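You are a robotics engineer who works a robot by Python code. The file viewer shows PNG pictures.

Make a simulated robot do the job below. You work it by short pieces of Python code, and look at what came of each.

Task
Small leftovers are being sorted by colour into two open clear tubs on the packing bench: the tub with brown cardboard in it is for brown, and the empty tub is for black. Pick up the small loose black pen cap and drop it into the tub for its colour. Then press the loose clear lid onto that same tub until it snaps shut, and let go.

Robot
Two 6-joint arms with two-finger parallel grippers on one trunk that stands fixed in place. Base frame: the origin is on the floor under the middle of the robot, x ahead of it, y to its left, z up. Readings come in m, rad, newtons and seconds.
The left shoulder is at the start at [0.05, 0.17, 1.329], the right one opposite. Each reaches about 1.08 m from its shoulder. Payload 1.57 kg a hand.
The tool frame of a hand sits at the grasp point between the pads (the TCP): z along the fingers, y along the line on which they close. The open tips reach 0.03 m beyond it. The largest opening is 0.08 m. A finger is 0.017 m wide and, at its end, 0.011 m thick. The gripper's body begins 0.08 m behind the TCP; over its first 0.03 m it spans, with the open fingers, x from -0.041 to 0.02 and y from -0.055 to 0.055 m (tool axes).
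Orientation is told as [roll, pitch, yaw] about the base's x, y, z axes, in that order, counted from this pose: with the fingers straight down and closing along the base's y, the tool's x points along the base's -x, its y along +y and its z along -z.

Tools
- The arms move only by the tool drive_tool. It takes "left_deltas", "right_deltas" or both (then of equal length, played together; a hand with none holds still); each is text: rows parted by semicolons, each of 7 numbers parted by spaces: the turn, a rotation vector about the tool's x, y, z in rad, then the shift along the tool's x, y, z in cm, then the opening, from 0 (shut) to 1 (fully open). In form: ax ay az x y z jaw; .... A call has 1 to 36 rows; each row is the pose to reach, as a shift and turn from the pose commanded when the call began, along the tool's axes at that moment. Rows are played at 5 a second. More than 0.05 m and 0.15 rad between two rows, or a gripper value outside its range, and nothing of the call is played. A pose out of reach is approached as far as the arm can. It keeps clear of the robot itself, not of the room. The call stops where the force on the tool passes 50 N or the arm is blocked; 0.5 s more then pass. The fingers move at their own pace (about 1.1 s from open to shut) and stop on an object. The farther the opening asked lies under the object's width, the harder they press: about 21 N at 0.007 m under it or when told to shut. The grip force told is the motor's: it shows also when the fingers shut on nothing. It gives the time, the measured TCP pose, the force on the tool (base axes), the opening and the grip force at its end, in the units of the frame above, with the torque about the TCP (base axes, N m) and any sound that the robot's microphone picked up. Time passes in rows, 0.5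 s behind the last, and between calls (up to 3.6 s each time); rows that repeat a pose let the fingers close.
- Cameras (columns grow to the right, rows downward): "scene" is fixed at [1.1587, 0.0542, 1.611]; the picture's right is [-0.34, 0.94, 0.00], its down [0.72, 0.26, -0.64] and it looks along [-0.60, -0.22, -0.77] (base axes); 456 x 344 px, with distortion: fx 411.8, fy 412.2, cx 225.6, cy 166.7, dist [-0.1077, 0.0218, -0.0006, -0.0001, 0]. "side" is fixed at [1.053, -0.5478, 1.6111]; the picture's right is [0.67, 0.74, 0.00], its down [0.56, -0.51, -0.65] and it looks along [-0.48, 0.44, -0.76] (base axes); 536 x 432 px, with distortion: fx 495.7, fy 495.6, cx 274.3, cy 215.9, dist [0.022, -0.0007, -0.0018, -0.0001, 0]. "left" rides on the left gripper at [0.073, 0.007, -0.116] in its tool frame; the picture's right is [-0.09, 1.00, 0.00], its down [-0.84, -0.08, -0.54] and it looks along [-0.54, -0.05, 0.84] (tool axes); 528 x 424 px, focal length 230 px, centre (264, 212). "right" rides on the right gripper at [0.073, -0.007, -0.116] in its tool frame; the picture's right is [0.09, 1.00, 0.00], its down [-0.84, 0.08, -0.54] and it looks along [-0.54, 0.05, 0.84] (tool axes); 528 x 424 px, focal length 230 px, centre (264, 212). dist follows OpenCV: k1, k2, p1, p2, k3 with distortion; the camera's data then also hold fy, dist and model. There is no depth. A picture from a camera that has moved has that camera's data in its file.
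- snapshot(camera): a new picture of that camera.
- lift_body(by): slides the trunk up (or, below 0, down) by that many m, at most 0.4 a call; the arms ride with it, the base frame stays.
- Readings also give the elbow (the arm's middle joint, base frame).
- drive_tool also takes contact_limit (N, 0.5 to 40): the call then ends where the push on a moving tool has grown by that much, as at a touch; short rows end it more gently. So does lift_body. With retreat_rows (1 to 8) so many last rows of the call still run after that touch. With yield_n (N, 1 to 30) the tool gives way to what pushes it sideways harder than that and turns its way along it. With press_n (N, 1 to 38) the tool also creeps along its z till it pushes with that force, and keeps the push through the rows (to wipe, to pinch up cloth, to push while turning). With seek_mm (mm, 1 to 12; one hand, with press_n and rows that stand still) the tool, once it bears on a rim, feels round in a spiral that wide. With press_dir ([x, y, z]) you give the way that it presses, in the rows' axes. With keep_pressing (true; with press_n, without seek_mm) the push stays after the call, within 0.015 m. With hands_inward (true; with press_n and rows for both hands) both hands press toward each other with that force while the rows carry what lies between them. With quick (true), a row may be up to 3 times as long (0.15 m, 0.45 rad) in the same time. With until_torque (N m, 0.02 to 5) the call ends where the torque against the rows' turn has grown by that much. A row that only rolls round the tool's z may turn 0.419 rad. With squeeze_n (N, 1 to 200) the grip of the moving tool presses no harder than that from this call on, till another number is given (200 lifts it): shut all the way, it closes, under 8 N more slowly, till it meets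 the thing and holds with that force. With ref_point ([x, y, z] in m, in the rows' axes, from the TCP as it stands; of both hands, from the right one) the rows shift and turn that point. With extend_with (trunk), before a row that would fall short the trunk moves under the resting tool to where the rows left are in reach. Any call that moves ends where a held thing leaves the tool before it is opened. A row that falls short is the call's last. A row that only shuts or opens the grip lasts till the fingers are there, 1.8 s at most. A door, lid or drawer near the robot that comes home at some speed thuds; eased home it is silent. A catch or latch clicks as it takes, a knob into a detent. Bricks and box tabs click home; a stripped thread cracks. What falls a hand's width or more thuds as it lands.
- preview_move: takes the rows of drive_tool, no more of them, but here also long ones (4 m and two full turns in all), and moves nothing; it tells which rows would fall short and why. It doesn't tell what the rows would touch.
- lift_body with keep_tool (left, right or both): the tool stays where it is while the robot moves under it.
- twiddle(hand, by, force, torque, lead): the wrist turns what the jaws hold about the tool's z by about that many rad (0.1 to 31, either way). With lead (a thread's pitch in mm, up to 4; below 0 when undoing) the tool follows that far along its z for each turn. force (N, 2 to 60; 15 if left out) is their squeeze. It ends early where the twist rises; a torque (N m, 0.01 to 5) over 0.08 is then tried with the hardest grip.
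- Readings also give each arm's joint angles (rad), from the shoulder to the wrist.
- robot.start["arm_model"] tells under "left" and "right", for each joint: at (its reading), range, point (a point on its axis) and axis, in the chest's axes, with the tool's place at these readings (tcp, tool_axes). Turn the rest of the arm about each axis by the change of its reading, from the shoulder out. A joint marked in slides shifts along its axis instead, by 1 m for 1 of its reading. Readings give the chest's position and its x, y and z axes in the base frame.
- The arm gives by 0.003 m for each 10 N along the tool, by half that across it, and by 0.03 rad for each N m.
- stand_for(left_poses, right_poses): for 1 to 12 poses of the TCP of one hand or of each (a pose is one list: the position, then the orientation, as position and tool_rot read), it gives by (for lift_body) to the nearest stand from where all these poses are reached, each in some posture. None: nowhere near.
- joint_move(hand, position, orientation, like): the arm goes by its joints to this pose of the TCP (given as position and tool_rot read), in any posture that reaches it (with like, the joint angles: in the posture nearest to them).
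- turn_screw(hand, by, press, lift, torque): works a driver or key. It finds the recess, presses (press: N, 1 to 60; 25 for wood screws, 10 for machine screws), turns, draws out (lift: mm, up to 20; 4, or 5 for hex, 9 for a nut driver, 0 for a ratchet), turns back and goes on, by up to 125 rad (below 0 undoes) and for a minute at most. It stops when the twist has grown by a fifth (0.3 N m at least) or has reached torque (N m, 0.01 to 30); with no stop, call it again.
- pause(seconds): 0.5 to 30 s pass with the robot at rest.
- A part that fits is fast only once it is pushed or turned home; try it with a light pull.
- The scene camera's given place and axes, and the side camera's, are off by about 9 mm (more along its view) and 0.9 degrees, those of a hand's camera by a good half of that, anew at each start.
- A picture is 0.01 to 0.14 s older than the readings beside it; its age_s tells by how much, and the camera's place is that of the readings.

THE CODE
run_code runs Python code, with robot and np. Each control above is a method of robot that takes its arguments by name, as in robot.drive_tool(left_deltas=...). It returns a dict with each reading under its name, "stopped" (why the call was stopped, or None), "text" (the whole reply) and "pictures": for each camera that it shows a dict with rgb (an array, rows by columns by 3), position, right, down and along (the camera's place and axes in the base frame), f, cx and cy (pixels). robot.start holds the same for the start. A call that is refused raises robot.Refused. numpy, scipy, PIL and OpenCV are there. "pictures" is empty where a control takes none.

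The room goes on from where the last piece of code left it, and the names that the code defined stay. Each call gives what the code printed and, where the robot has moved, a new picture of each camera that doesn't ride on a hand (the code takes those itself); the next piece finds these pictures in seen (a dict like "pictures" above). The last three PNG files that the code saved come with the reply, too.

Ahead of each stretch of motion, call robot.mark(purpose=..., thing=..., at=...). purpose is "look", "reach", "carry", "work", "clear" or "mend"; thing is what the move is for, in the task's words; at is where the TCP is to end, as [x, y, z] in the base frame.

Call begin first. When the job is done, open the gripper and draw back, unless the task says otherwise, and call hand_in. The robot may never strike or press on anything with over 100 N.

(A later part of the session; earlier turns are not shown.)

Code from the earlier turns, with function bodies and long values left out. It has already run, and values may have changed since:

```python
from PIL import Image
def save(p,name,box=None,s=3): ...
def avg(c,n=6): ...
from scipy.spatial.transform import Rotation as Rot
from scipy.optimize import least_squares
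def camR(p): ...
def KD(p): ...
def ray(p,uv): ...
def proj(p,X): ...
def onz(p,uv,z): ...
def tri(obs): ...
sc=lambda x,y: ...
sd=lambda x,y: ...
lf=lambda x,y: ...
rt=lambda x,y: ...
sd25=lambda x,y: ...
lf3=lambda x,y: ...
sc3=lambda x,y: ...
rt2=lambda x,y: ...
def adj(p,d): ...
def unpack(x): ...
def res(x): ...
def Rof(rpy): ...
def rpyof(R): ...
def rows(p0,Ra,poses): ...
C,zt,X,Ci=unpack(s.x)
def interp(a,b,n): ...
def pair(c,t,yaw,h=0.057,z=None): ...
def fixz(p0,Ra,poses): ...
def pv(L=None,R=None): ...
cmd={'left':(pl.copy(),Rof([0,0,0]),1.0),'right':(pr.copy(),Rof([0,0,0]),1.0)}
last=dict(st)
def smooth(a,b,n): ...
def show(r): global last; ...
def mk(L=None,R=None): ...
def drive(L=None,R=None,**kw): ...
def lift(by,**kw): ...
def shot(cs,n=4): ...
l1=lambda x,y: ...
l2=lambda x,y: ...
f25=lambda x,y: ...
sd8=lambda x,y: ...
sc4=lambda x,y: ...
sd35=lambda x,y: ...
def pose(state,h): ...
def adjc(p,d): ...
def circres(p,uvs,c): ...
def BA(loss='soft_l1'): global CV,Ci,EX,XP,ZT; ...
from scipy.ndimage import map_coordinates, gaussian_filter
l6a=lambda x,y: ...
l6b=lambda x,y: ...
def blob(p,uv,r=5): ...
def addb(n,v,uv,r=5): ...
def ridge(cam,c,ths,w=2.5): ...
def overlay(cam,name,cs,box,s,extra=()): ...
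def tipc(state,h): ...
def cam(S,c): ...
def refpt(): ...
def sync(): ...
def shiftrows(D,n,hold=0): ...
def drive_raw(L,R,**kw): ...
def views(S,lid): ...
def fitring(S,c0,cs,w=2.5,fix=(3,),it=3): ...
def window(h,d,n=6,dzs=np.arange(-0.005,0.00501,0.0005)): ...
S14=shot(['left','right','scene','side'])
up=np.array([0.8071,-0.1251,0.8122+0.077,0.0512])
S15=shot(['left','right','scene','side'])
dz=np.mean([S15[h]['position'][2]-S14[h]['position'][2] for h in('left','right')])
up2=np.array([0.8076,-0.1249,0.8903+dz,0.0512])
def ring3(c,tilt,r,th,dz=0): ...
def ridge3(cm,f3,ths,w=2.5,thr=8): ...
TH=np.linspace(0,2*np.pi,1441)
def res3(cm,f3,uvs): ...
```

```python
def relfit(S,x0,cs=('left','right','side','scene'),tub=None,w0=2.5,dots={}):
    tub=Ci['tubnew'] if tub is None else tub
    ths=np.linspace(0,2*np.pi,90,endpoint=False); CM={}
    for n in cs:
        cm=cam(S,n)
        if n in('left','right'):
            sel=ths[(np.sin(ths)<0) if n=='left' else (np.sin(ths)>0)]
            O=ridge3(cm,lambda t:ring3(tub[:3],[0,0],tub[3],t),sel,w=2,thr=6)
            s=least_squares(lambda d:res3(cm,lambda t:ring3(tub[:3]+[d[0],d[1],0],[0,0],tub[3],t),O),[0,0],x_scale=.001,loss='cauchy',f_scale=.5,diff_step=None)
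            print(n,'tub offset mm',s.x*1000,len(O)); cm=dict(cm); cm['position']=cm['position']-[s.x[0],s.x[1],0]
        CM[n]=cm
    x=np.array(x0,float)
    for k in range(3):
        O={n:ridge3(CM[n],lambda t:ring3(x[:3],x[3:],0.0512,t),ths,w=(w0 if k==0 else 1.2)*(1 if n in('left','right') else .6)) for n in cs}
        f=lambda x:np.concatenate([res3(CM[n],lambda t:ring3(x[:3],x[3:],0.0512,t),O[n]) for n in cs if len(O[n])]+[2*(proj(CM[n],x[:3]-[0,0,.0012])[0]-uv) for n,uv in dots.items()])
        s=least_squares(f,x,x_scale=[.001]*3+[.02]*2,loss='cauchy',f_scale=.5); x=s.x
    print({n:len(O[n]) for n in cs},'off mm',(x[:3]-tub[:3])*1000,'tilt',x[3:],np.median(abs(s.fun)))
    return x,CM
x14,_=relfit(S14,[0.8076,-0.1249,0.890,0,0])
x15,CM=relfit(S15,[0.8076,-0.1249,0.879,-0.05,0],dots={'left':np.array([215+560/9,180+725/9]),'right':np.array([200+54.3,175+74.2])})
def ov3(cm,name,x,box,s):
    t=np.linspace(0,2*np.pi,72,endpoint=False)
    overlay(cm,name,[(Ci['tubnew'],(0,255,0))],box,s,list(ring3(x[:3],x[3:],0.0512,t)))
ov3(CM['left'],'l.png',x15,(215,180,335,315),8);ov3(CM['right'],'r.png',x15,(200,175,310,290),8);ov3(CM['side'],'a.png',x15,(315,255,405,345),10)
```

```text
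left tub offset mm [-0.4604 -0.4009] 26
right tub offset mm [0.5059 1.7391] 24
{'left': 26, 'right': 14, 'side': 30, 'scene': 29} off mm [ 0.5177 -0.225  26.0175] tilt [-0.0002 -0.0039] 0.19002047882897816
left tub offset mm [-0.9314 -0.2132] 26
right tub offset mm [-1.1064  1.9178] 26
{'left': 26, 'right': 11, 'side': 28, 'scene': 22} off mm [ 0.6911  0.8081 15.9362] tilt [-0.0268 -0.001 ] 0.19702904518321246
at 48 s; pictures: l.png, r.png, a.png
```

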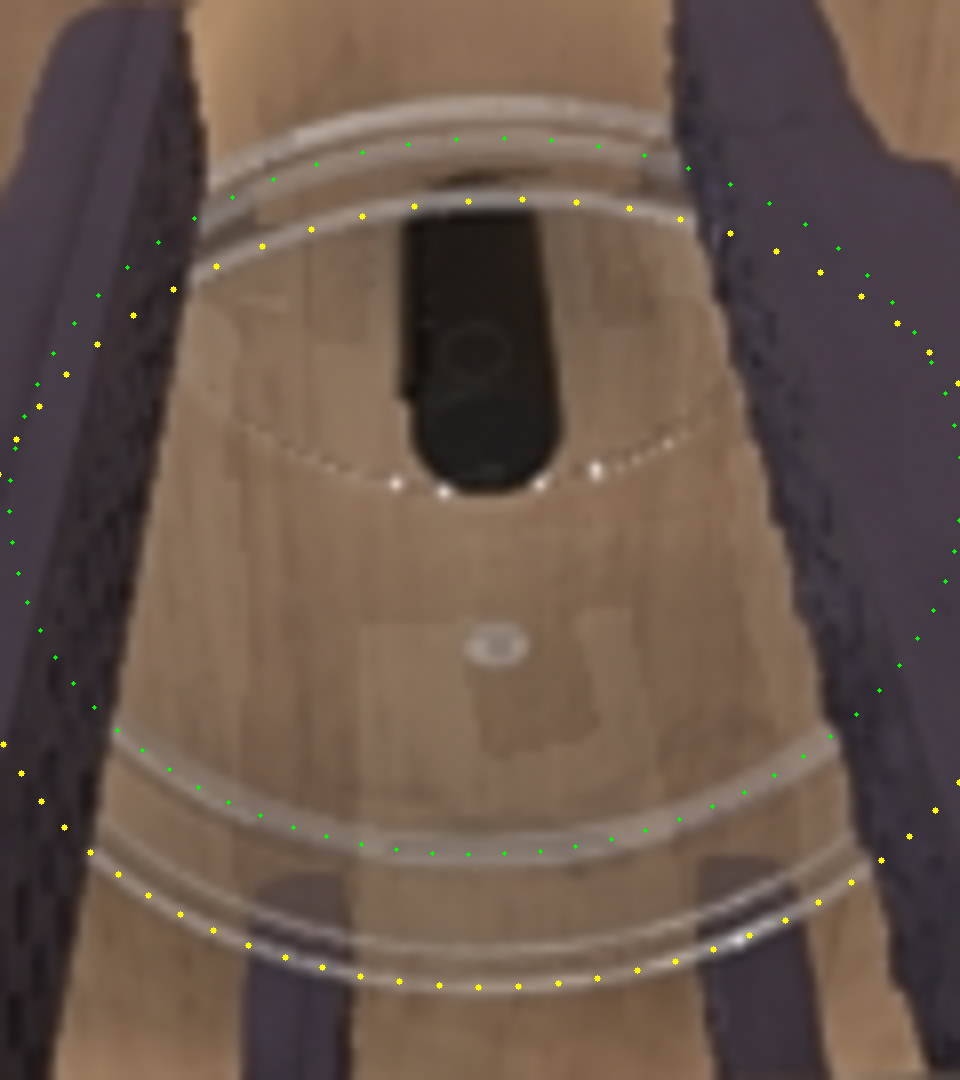

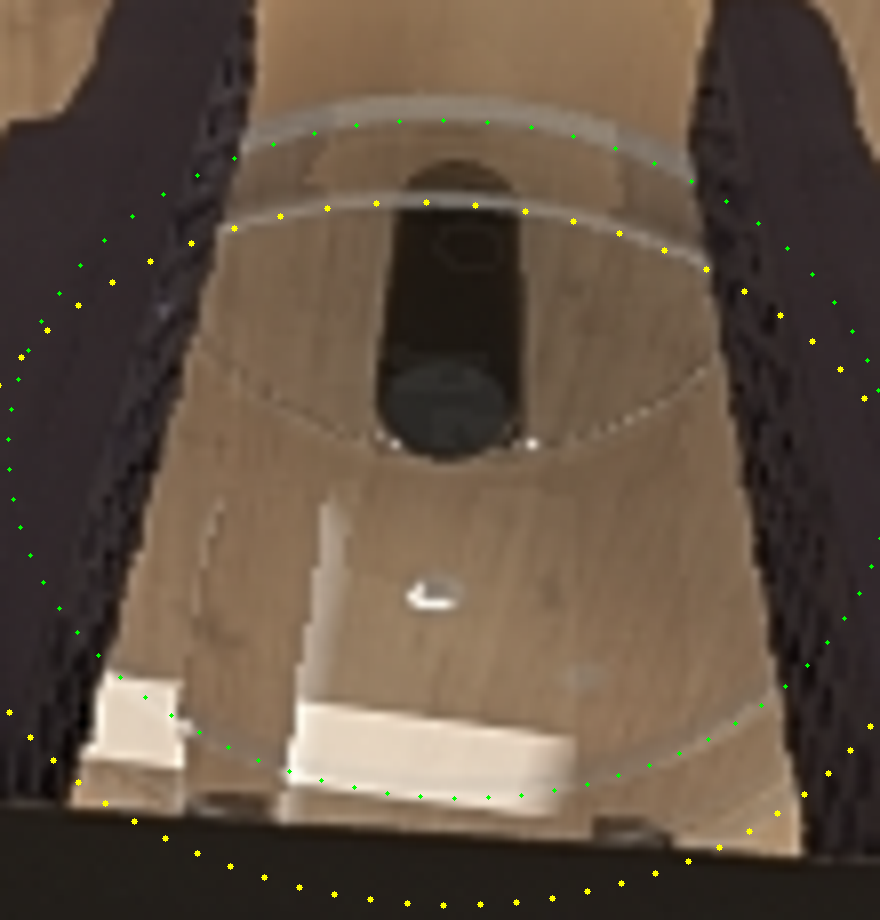

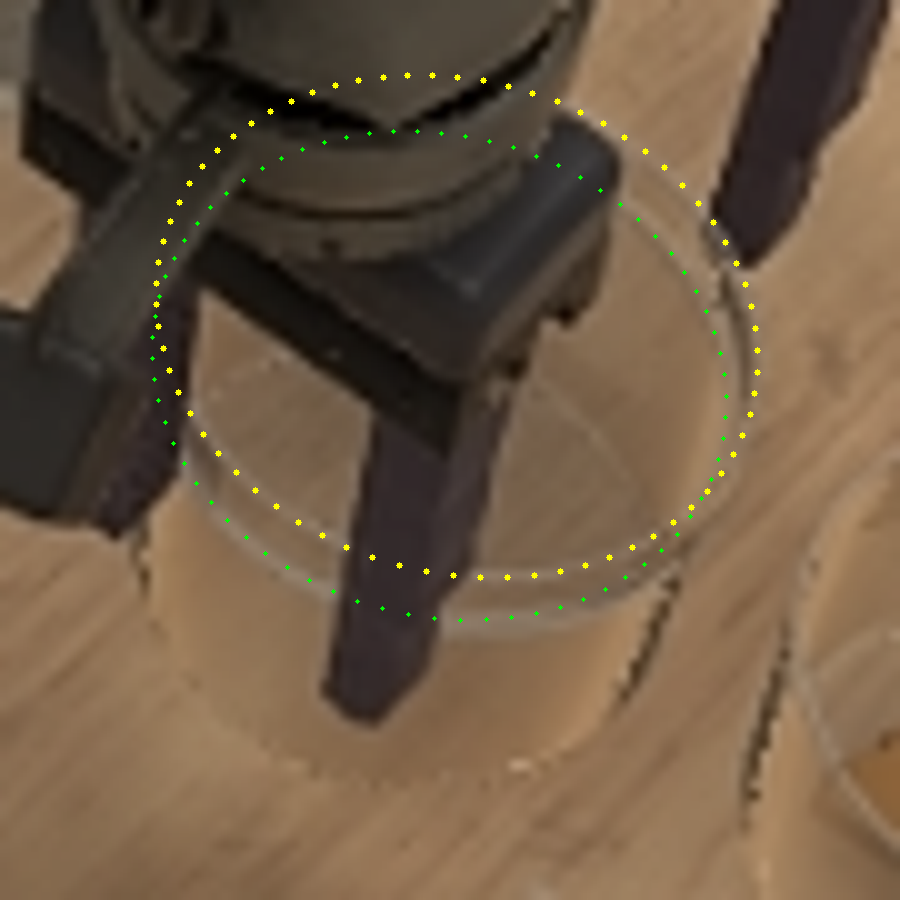

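```python
def syncR():
    for h in cmd: cmd[h]=(np.array(last[h+'_position']),Rof(last[h+'_tool_rot']),cmd[h][2])
syncR()
def centre(h):
    w=window(h,(0,0)); dzs=np.arange(-0.005,0.00501,0.0005); ok=[d for d,c in zip(dzs,w) if c in 'oO']; print(h,w); return (min(ok)+max(ok))/2
cz={h:centre(h) for h in cmd};print(cz)
robot.mark(purpose='carry',thing='clear lid',at=[0.7985,-0.0665,0.890])
L,Rw=[[(cmd[h][0]+np.array([-0.0007,-0.0006,cz[h]]),cmd[h][1],cmd[h][2])]*3 for h in('left','right')]
r=drive_raw(L,Rw,press_n=4,hands_inward=True,ref_point=refpt())
S16=shot(['left','right','scene','side'])
x16,CM=relfit(S16,x15)
ov3(CM['left'],'l.png',x16,(215,180,335,315),7);ov3(CM['right'],'r.png',x16,(200,175,310,290),7)
```

```text
left .....oooooOoooooo....
right .....oooooOoooooo....
{'left': np.float64(0.00024999999999999545), 'right': np.float64(0.00024999999999999545)}
time_s: 48.8
left_position: [0.7986, -0.0681, 0.8959]
left_tool_rot: [-0.002, -0.026, -1.47]
left_wrist_force: [0.0, 3.0, -0.9]
left_mean force: [-0.42, 3.26, 0.33]
left_ft_torque: [0.1, 0.02, 0.02]
left_grip_width: 0.0402
left_grasp_force: 0.0
left_joint angles: [-0.3, 0.0, 0.187, 0.195, 0.024, -1.562, -1.169]
right_position: [0.8122, -0.1842, 0.8957]
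right_tool_rot: [-0.005, -0.022, 1.659]
right_wrist_force: [0.9, -4.2, 0.3]
right_mean force: [0.59, -3.11, 0.15]
right_ft_torque: [-0.08, -0.04, -0.05]
right_grip_width: 0.0412
right_grasp_force: 0.3
right_joint angles: [0.024, 0.0, 0.182, 0.18, 0.024, -1.567, -1.682]
left joints allow a turn about the tool's z of: [1.745, -4.189]
right joints allow a turn about the tool's z of: [4.538, -1.222]
chest position: [0.0011, -0.0, 1.1163]
left tub offset mm [-1.8664 -0.829 ] 26
right tub offset mm [-0.2319  0.9394] 25
{'left': 25, 'right': 13, 'side': 28, 'scene': 23} off mm [ 0.0243  0.2283 15.7445] tilt [-0.0304 -0.0043] 0.12961345334350077
at 49 s; pictures: scene, side, l.png, r.png
```

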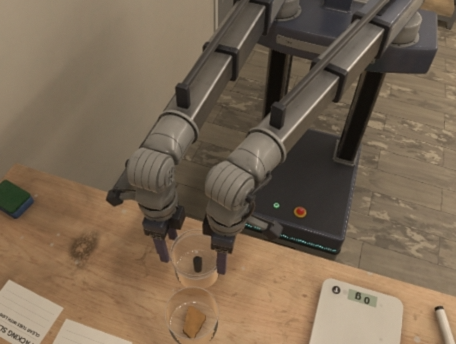

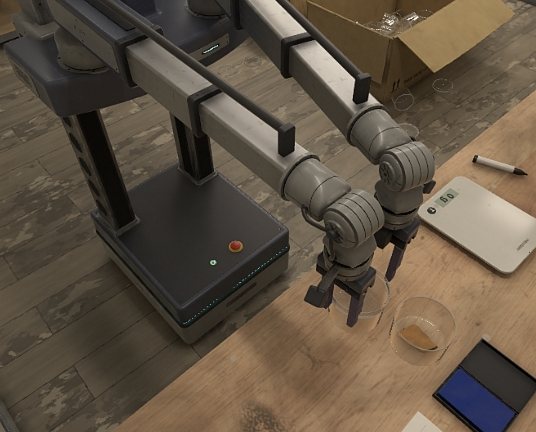

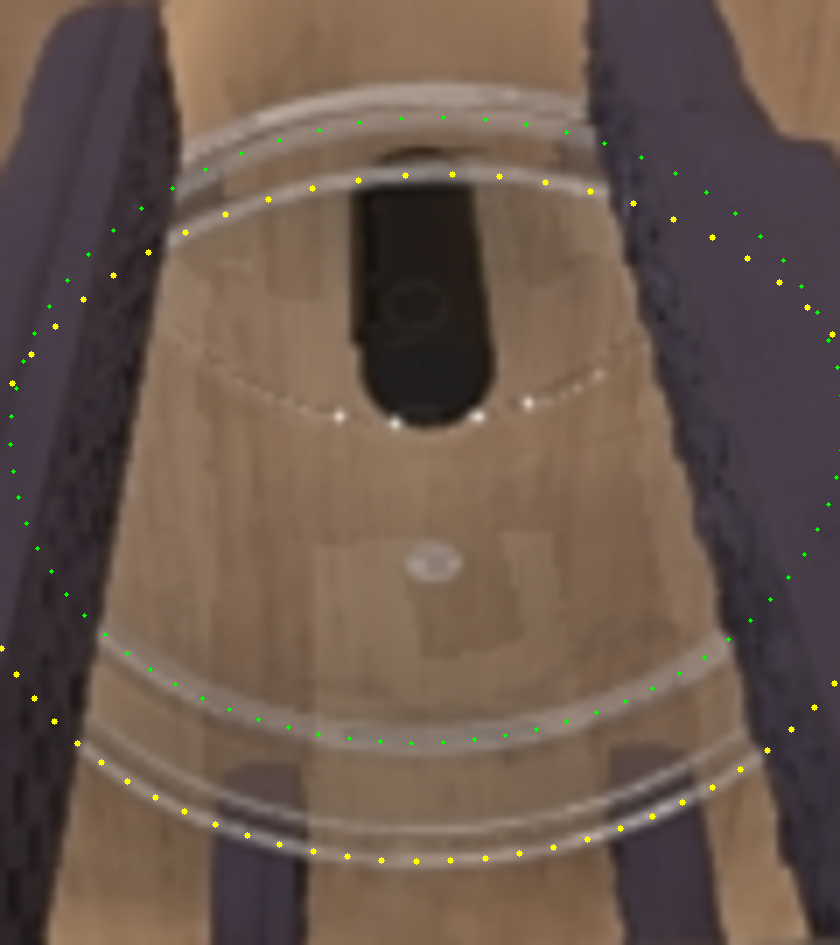

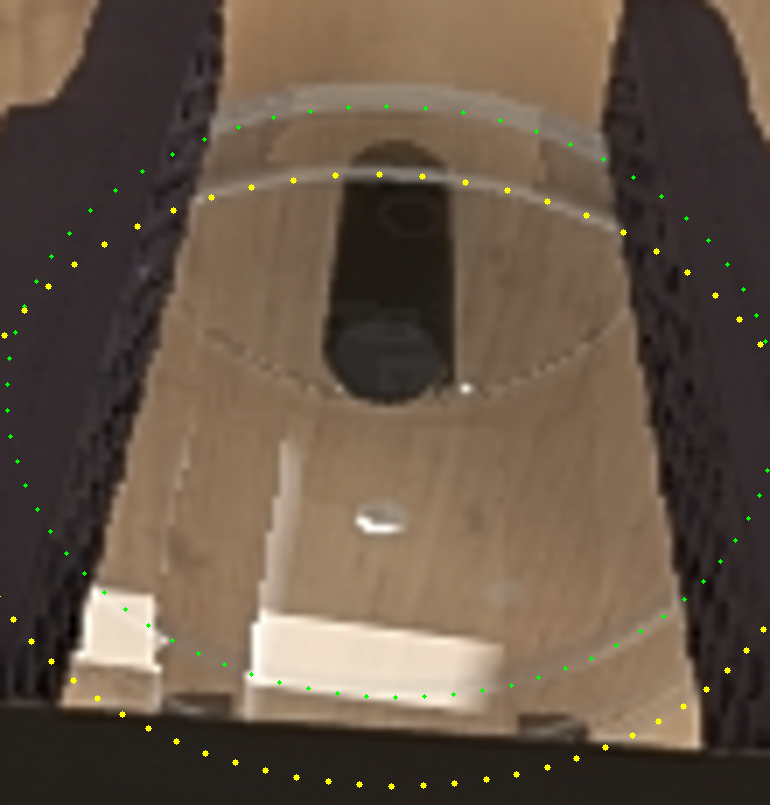

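```python
r=lift(-0.006)
sync()
S17=shot(['left','right','scene','side'])
x17,CM=relfit(S17,np.r_[x16[:2],x16[2]-0.003,-0.015,0],w0=3)
ov3(CM['left'],'l.png',x17,(215,180,335,315),7);ov3(CM['right'],'r.png',x17,(200,175,310,290),7);ov3(CM['side'],'a.png',x17,(315,255,405,345),9)
```

```text
time_s: 49.4
left_position: [0.7987, -0.0665, 0.89]
left_tool_rot: [-0.002, -0.026, -1.47]
left_wrist_force: [-0.5, 3.7, 0.5]
left_ft_torque: [0.12, 0.01, -0.04]
left_grip_width: 0.04
left_grasp_force: 0.1
left_joint angles: [-0.3, 0.0, 0.187, 0.195, 0.023, -1.562, -1.169]
right_position: [0.8123, -0.1832, 0.8901]
right_tool_rot: [-0.005, -0.022, 1.659]
right_wrist_force: [0.5, -4.8, -1.2]
right_ft_torque: [-0.13, 0.01, -0.02]
right_grip_width: 0.0412
right_grasp_force: 0.0
right_joint angles: [0.024, 0.0, 0.182, 0.18, 0.024, -1.567, -1.682]
chest position: [0.0004, -0.0001, 1.1103]
left tub offset mm [-0.2824 -0.0345] 26
right tub offset mm [-0.0394 -0.5158] 13
{'left': 25, 'right': 10, 'side': 31, 'scene': 37} off mm [ 0.7023  0.5113 10.0698] tilt [-0.0231  0.0032] 0.17364567342154905
at 49 s; pictures: scene, side, l.png, r.png, a.png
```

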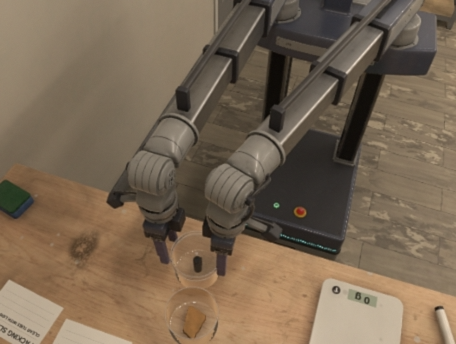

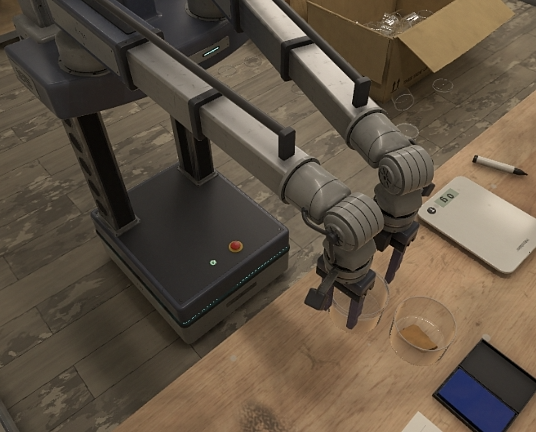

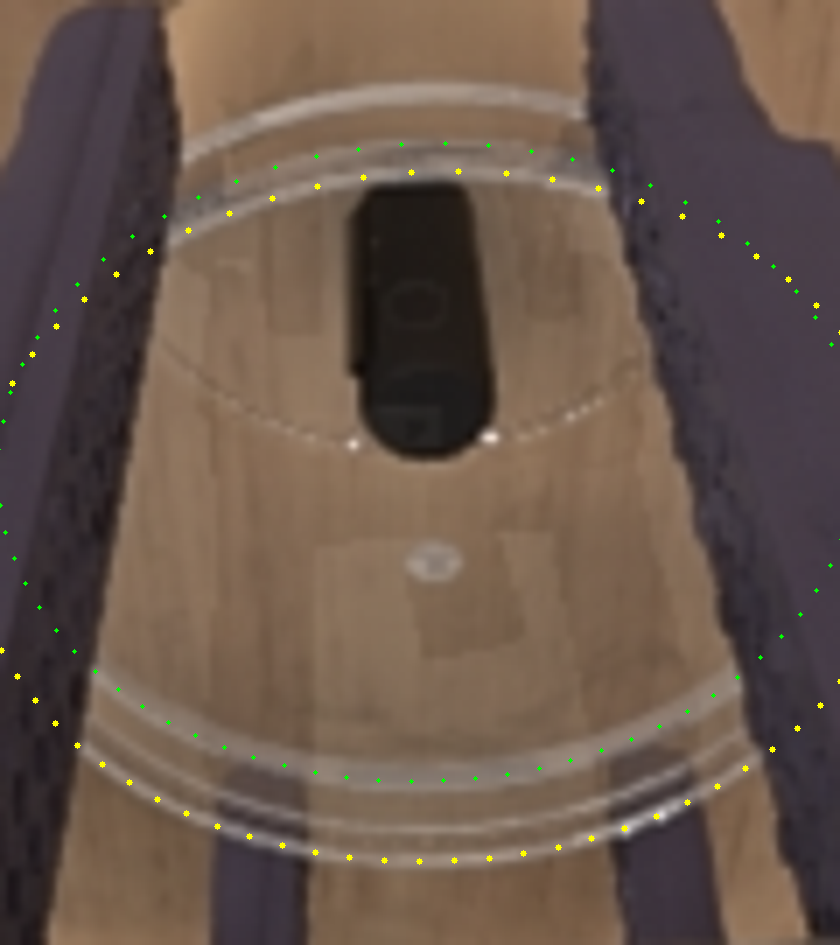

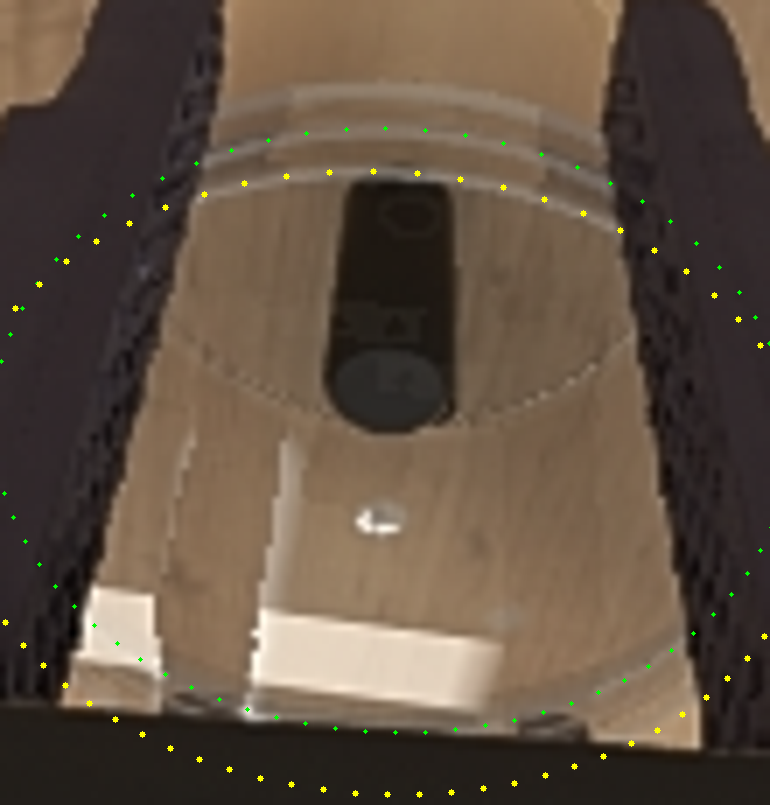

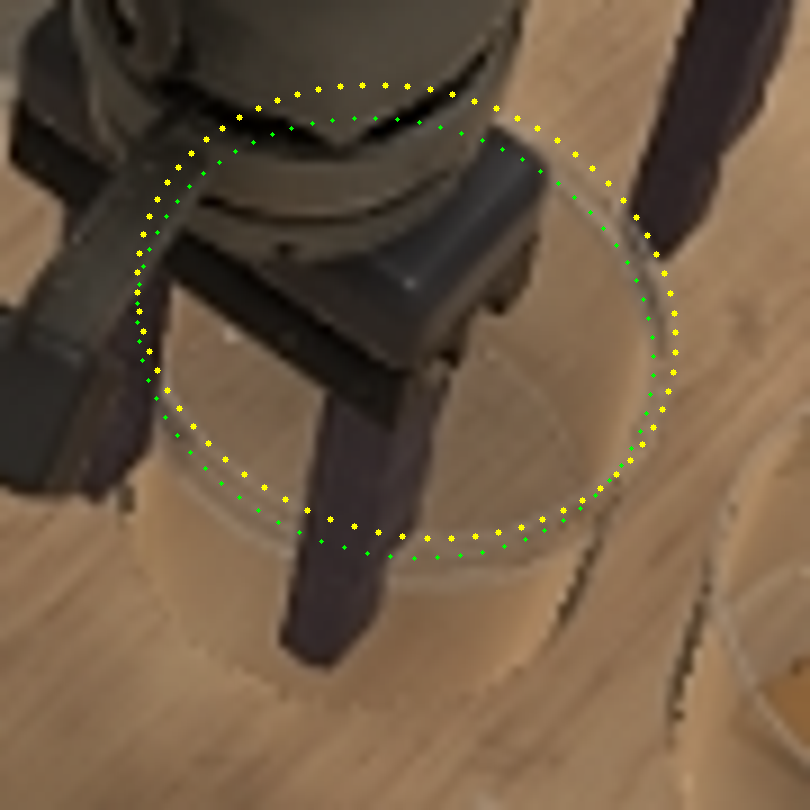

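```python
robot.mark(purpose='carry',thing='clear lid',at=[0.7985,-0.0665,0.884])
r=lift(-0.006)
sync()
S18=shot(['left','right','scene','side'])
x18,CM=relfit(S18,np.r_[x17[:2],x17[2]-0.004,-0.015,0],w0=2.5)
ov3(CM['left'],'l.png',x18,(215,180,335,315),7);ov3(CM['right'],'r.png',x18,(200,175,310,290),7);ov3(CM['side'],'a.png',x18,(315,255,405,345),9)
```

```text
time_s: 50.1
left_position: [0.7984, -0.0667, 0.884]
left_tool_rot: [-0.002, -0.026, -1.47]
left_wrist_force: [0.5, 3.9, 2.5]
left_ft_torque: [0.06, -0.02, -0.02]
left_grip_width: 0.0402
left_grasp_force: 0.7
left_joint angles: [-0.3, 0.0, 0.187, 0.195, 0.023, -1.562, -1.168]
right_position: [0.8121, -0.1842, 0.8841]
right_tool_rot: [-0.005, -0.022, 1.659]
right_wrist_force: [1.1, -4.2, -0.5]
right_ft_torque: [-0.14, 0.0, 0.01]
right_grip_width: 0.0412
right_grasp_force: 0.2
right_joint angles: [0.024, 0.0, 0.182, 0.18, 0.024, -1.567, -1.682]
chest position: [0.001, -0.001, 1.1041]
left tub offset mm [ 0.0727 -1.8791] 19
right tub offset mm [-0.6439  1.2153] 5
{'left': 27, 'right': 13, 'side': 31, 'scene': 60} off mm [-0.4481 -0.1352  2.4448] tilt [-0.0347 -0.0187] 0.2739108436195103
at 50 s; pictures: scene, side, l.png, r.png, a.png
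```

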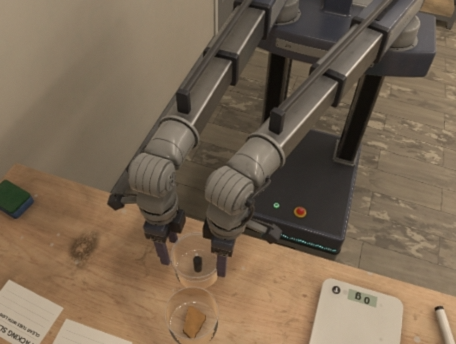

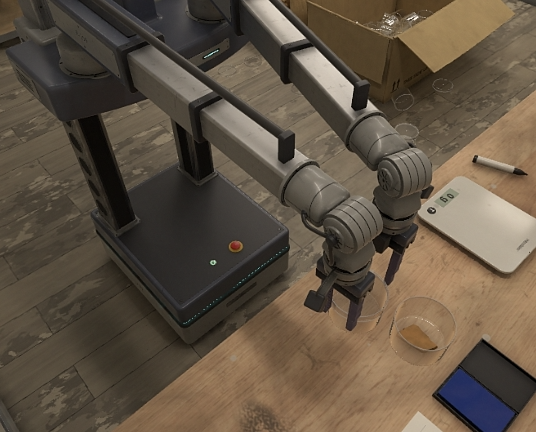

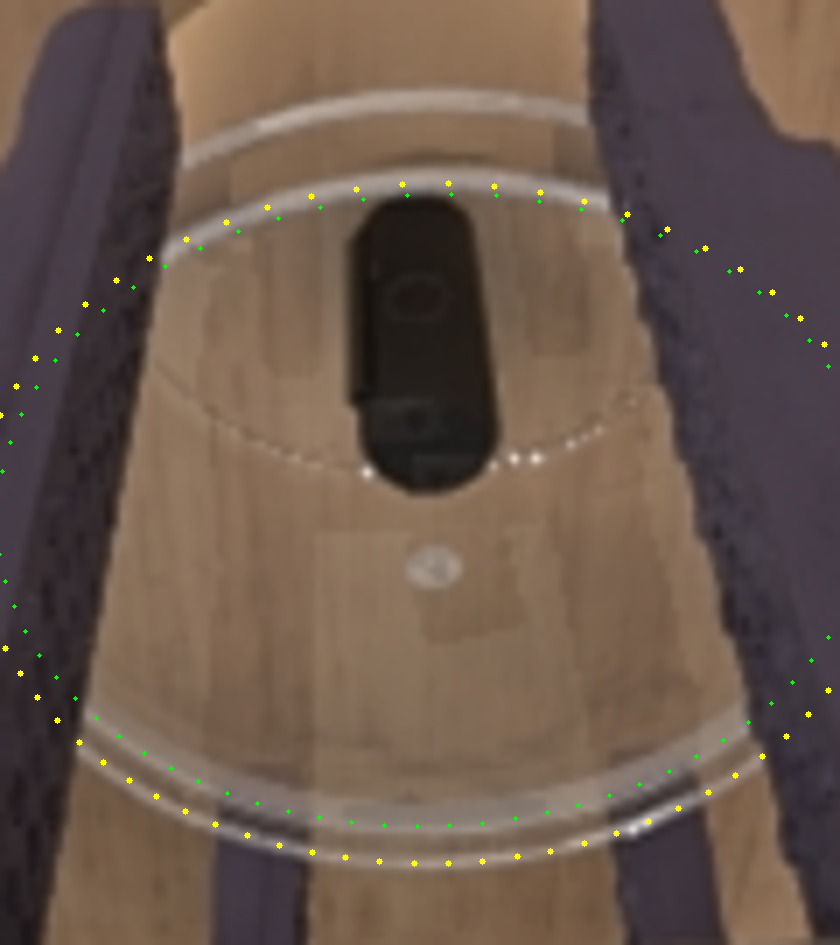

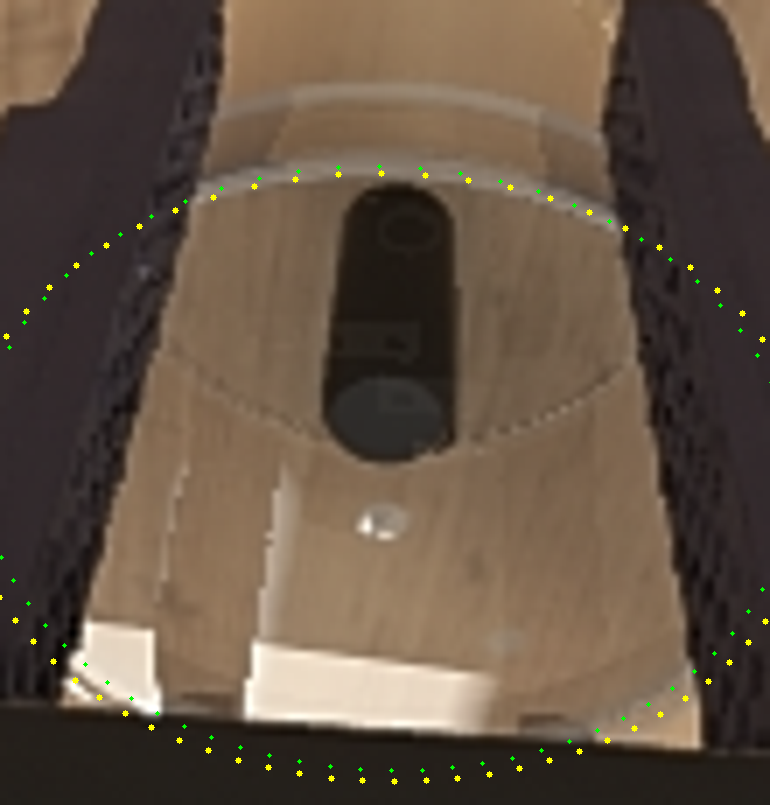

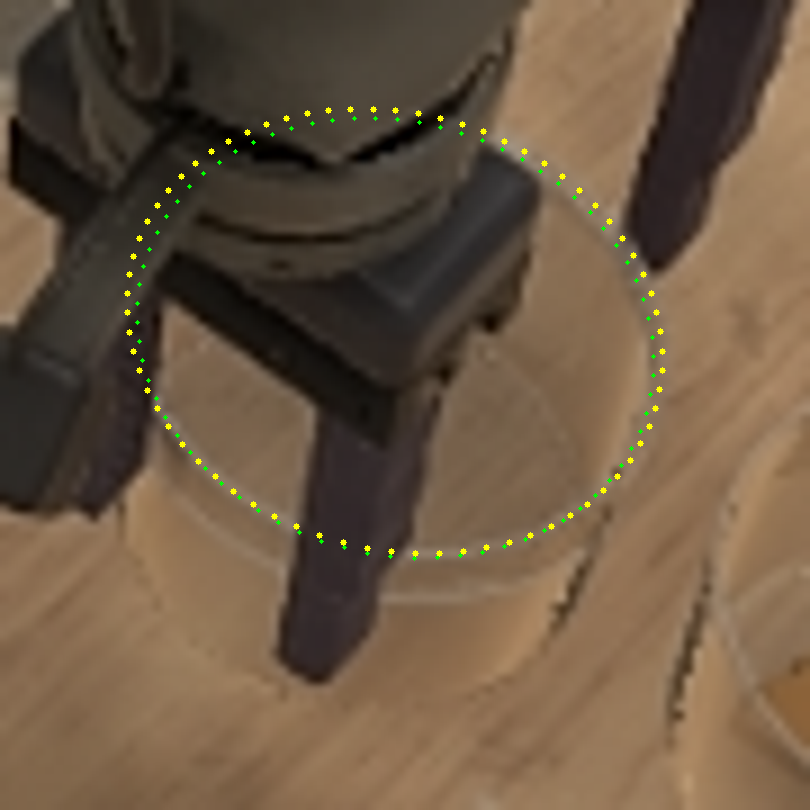

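```python
syncR()
robot.mark(purpose='work',thing='clear lid',at=[0.7985,-0.0665,0.878])
r=drive_raw([cmd['left']]*5,[cmd['right']]*5,press_n=25,hands_inward=True,ref_point=refpt())
assert not r['stopped']
S19=shot(['left','right','scene','side'])
r=lift(-0.006)
sync()
S20=shot(['left','right','scene','side'])
def duo(Sa,Sb,c,name,box,s):
    ims=[Image.fromarray(S[c]['rgb']).crop(box) for S in (Sa,Sb)]
    Image.fromarray(np.hstack([np.array(i.resize((int(i.width*s),int(i.height*s)),Image.BICUBIC)) for i in ims])).save(name)
duo(S19,S20,'left','l.png',(215,180,335,315),6);duo(S19,S20,'right','r.png',(200,175,310,290),6);duo(S19,S20,'side','a.png',(315,255,405,345),8)
```

```text
time_s: 51.6
left_position: [0.7982, -0.0688, 0.8834]
left_tool_rot: [-0.003, 0.003, -1.468]
left_wrist_force: [-2.8, 24.5, 1.4]
left_mean force: [-3.12, 19.69, 1.95]
left_ft_torque: [0.62, 0.1, -0.18]
left_grip_width: 0.04
left_grasp_force: 0.2
left_joint angles: [-0.309, 0.0, 0.188, 0.197, -0.002, -1.573, -1.159]
right_position: [0.8108, -0.1825, 0.885]
right_tool_rot: [-0.005, 0.005, 1.656]
right_wrist_force: [5.0, -25.0, -0.5]
right_mean force: [3.12, -20.07, -0.23]
right_ft_torque: [-0.69, -0.05, 0.03]
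right_grip_width: 0.041
right_grasp_force: 0.0
right_joint angles: [0.016, 0.0, 0.182, 0.178, -0.003, -1.564, -1.669]
left joints allow a turn about the tool's z of: [1.745, -2.967]
right joints allow a turn about the tool's z of: [2.793, -1.222]
chest position: [0.0005, 0.0001, 1.1049]
time_s: 52.4
left_position: [0.7989, -0.0683, 0.8796]
left_tool_rot: [-0.001, 0.001, -1.468]
left_wrist_force: [-1.6, 24.6, 19.0]
left_ft_torque: [0.52, 0.16, -0.13]
left_grip_width: 0.041
left_grasp_force: 1.8
left_joint angles: [-0.307, 0.0, 0.188, 0.197, 0.002, -1.573, -1.159]
right_position: [0.8099, -0.1819, 0.8814]
right_tool_rot: [-0.014, 0.002, 1.651]
right_wrist_force: [5.6, -25.8, 17.9]
right_ft_torque: [-0.53, -0.16, 0.0]
right_grip_width: 0.0416
right_grasp_force: 0.7
right_joint angles: [0.016, 0.0, 0.182, 0.178, 0.0, -1.559, -1.667]
chest position: [-0.0009, 0.0006, 1.0992]
heard: snap
at 52 s; pictures: scene, side, l.png, r.png, a.png
```

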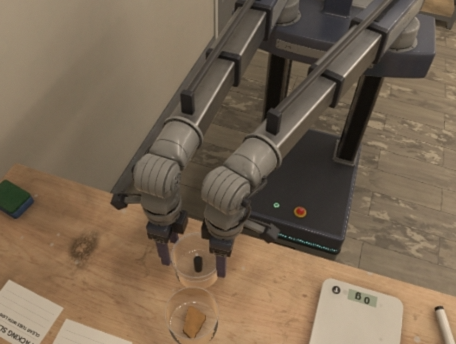

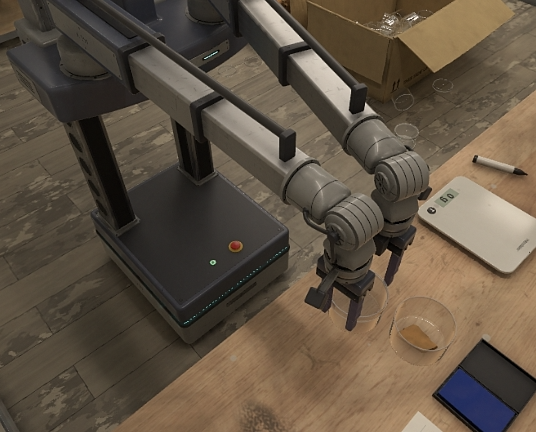

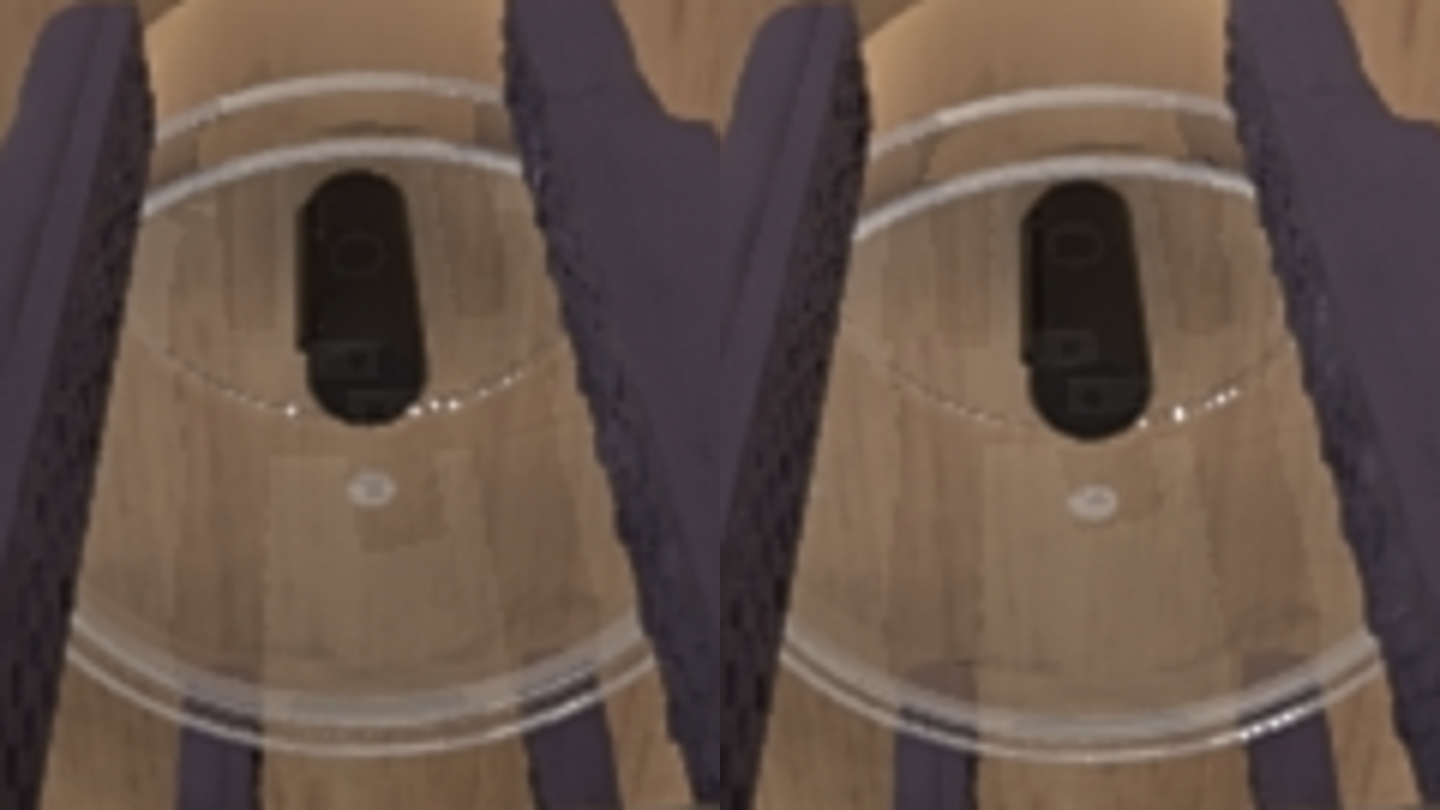

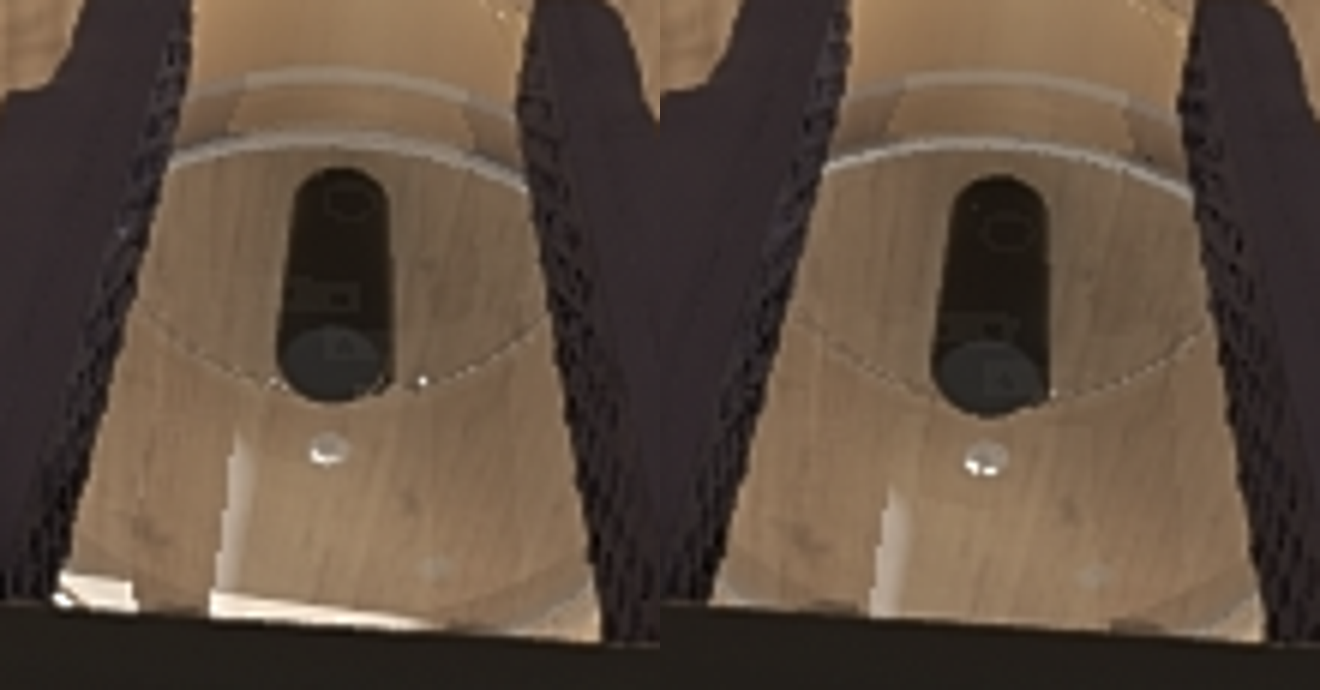

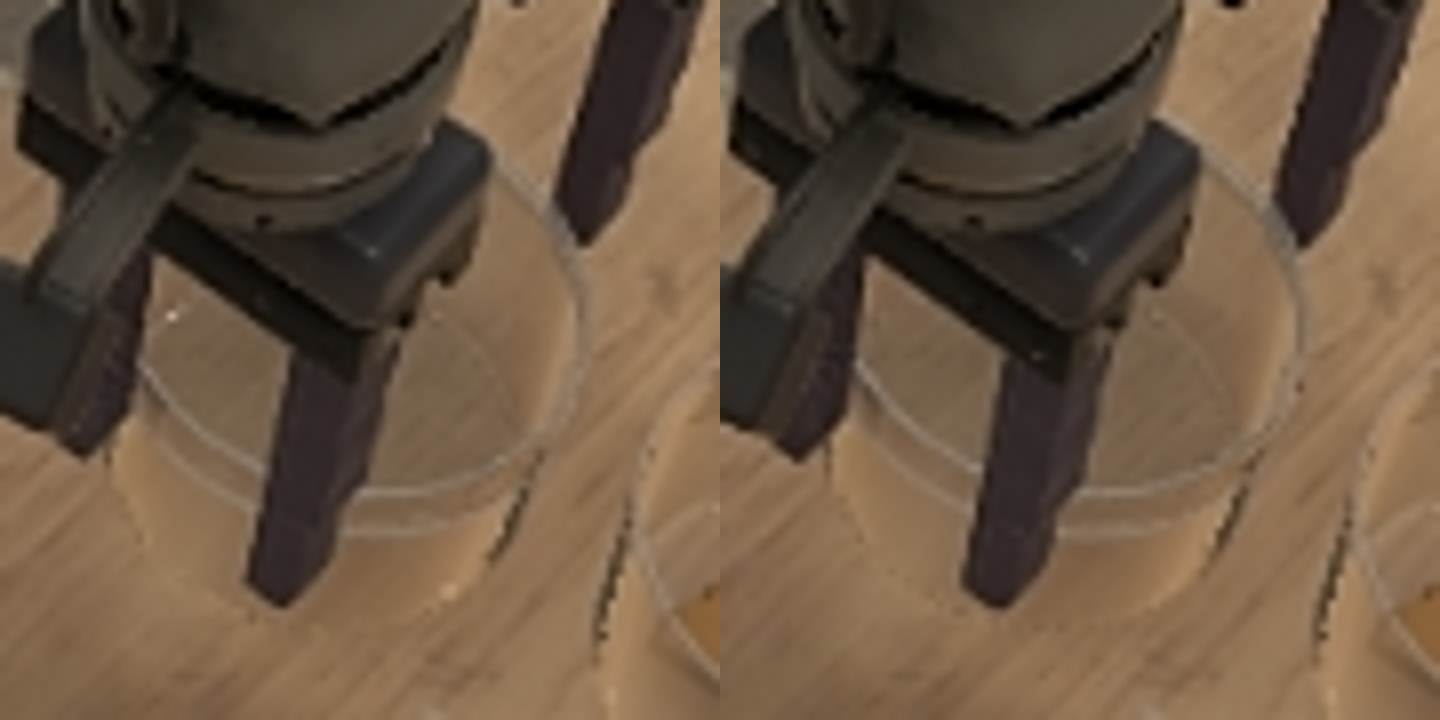

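```python
robot.mark(purpose='work',thing='clear lid',at=[0.7985,-0.068,0.887])
r=lift(0.009)
sync()
S21=shot(['left','right','scene','side'])
duo(S20,S21,'left','l.png',(195,145,345,315),5);duo(S20,S21,'right','r.png',(190,145,330,290),5);duo(S20,S21,'side','a.png',(315,255,405,350),8)
```

```text
time_s: 53.3
left_position: [0.7992, -0.0685, 0.8886]
left_tool_rot: [-0.007, 0.003, -1.466]
left_wrist_force: [-3.1, 25.9, 0.1]
left_ft_torque: [0.66, 0.18, -0.13]
left_grip_width: 0.041
left_grasp_force: 1.4
left_joint angles: [-0.309, 0.0, 0.188, 0.197, -0.002, -1.576, -1.155]
right_position: [0.8129, -0.1832, 0.8875]
right_tool_rot: [-0.009, 0.003, 1.652]
right_wrist_force: [3.4, -25.2, -0.5]
right_ft_torque: [-0.66, -0.18, -0.02]
right_grip_width: 0.0414
right_grasp_force: 1.2
right_joint angles: [0.016, 0.0, 0.182, 0.178, -0.002, -1.56, -1.669]
chest position: [0.0013, -0.0017, 1.1074]
at 53 s; pictures: scene, side, l.png, r.png, a.png
```

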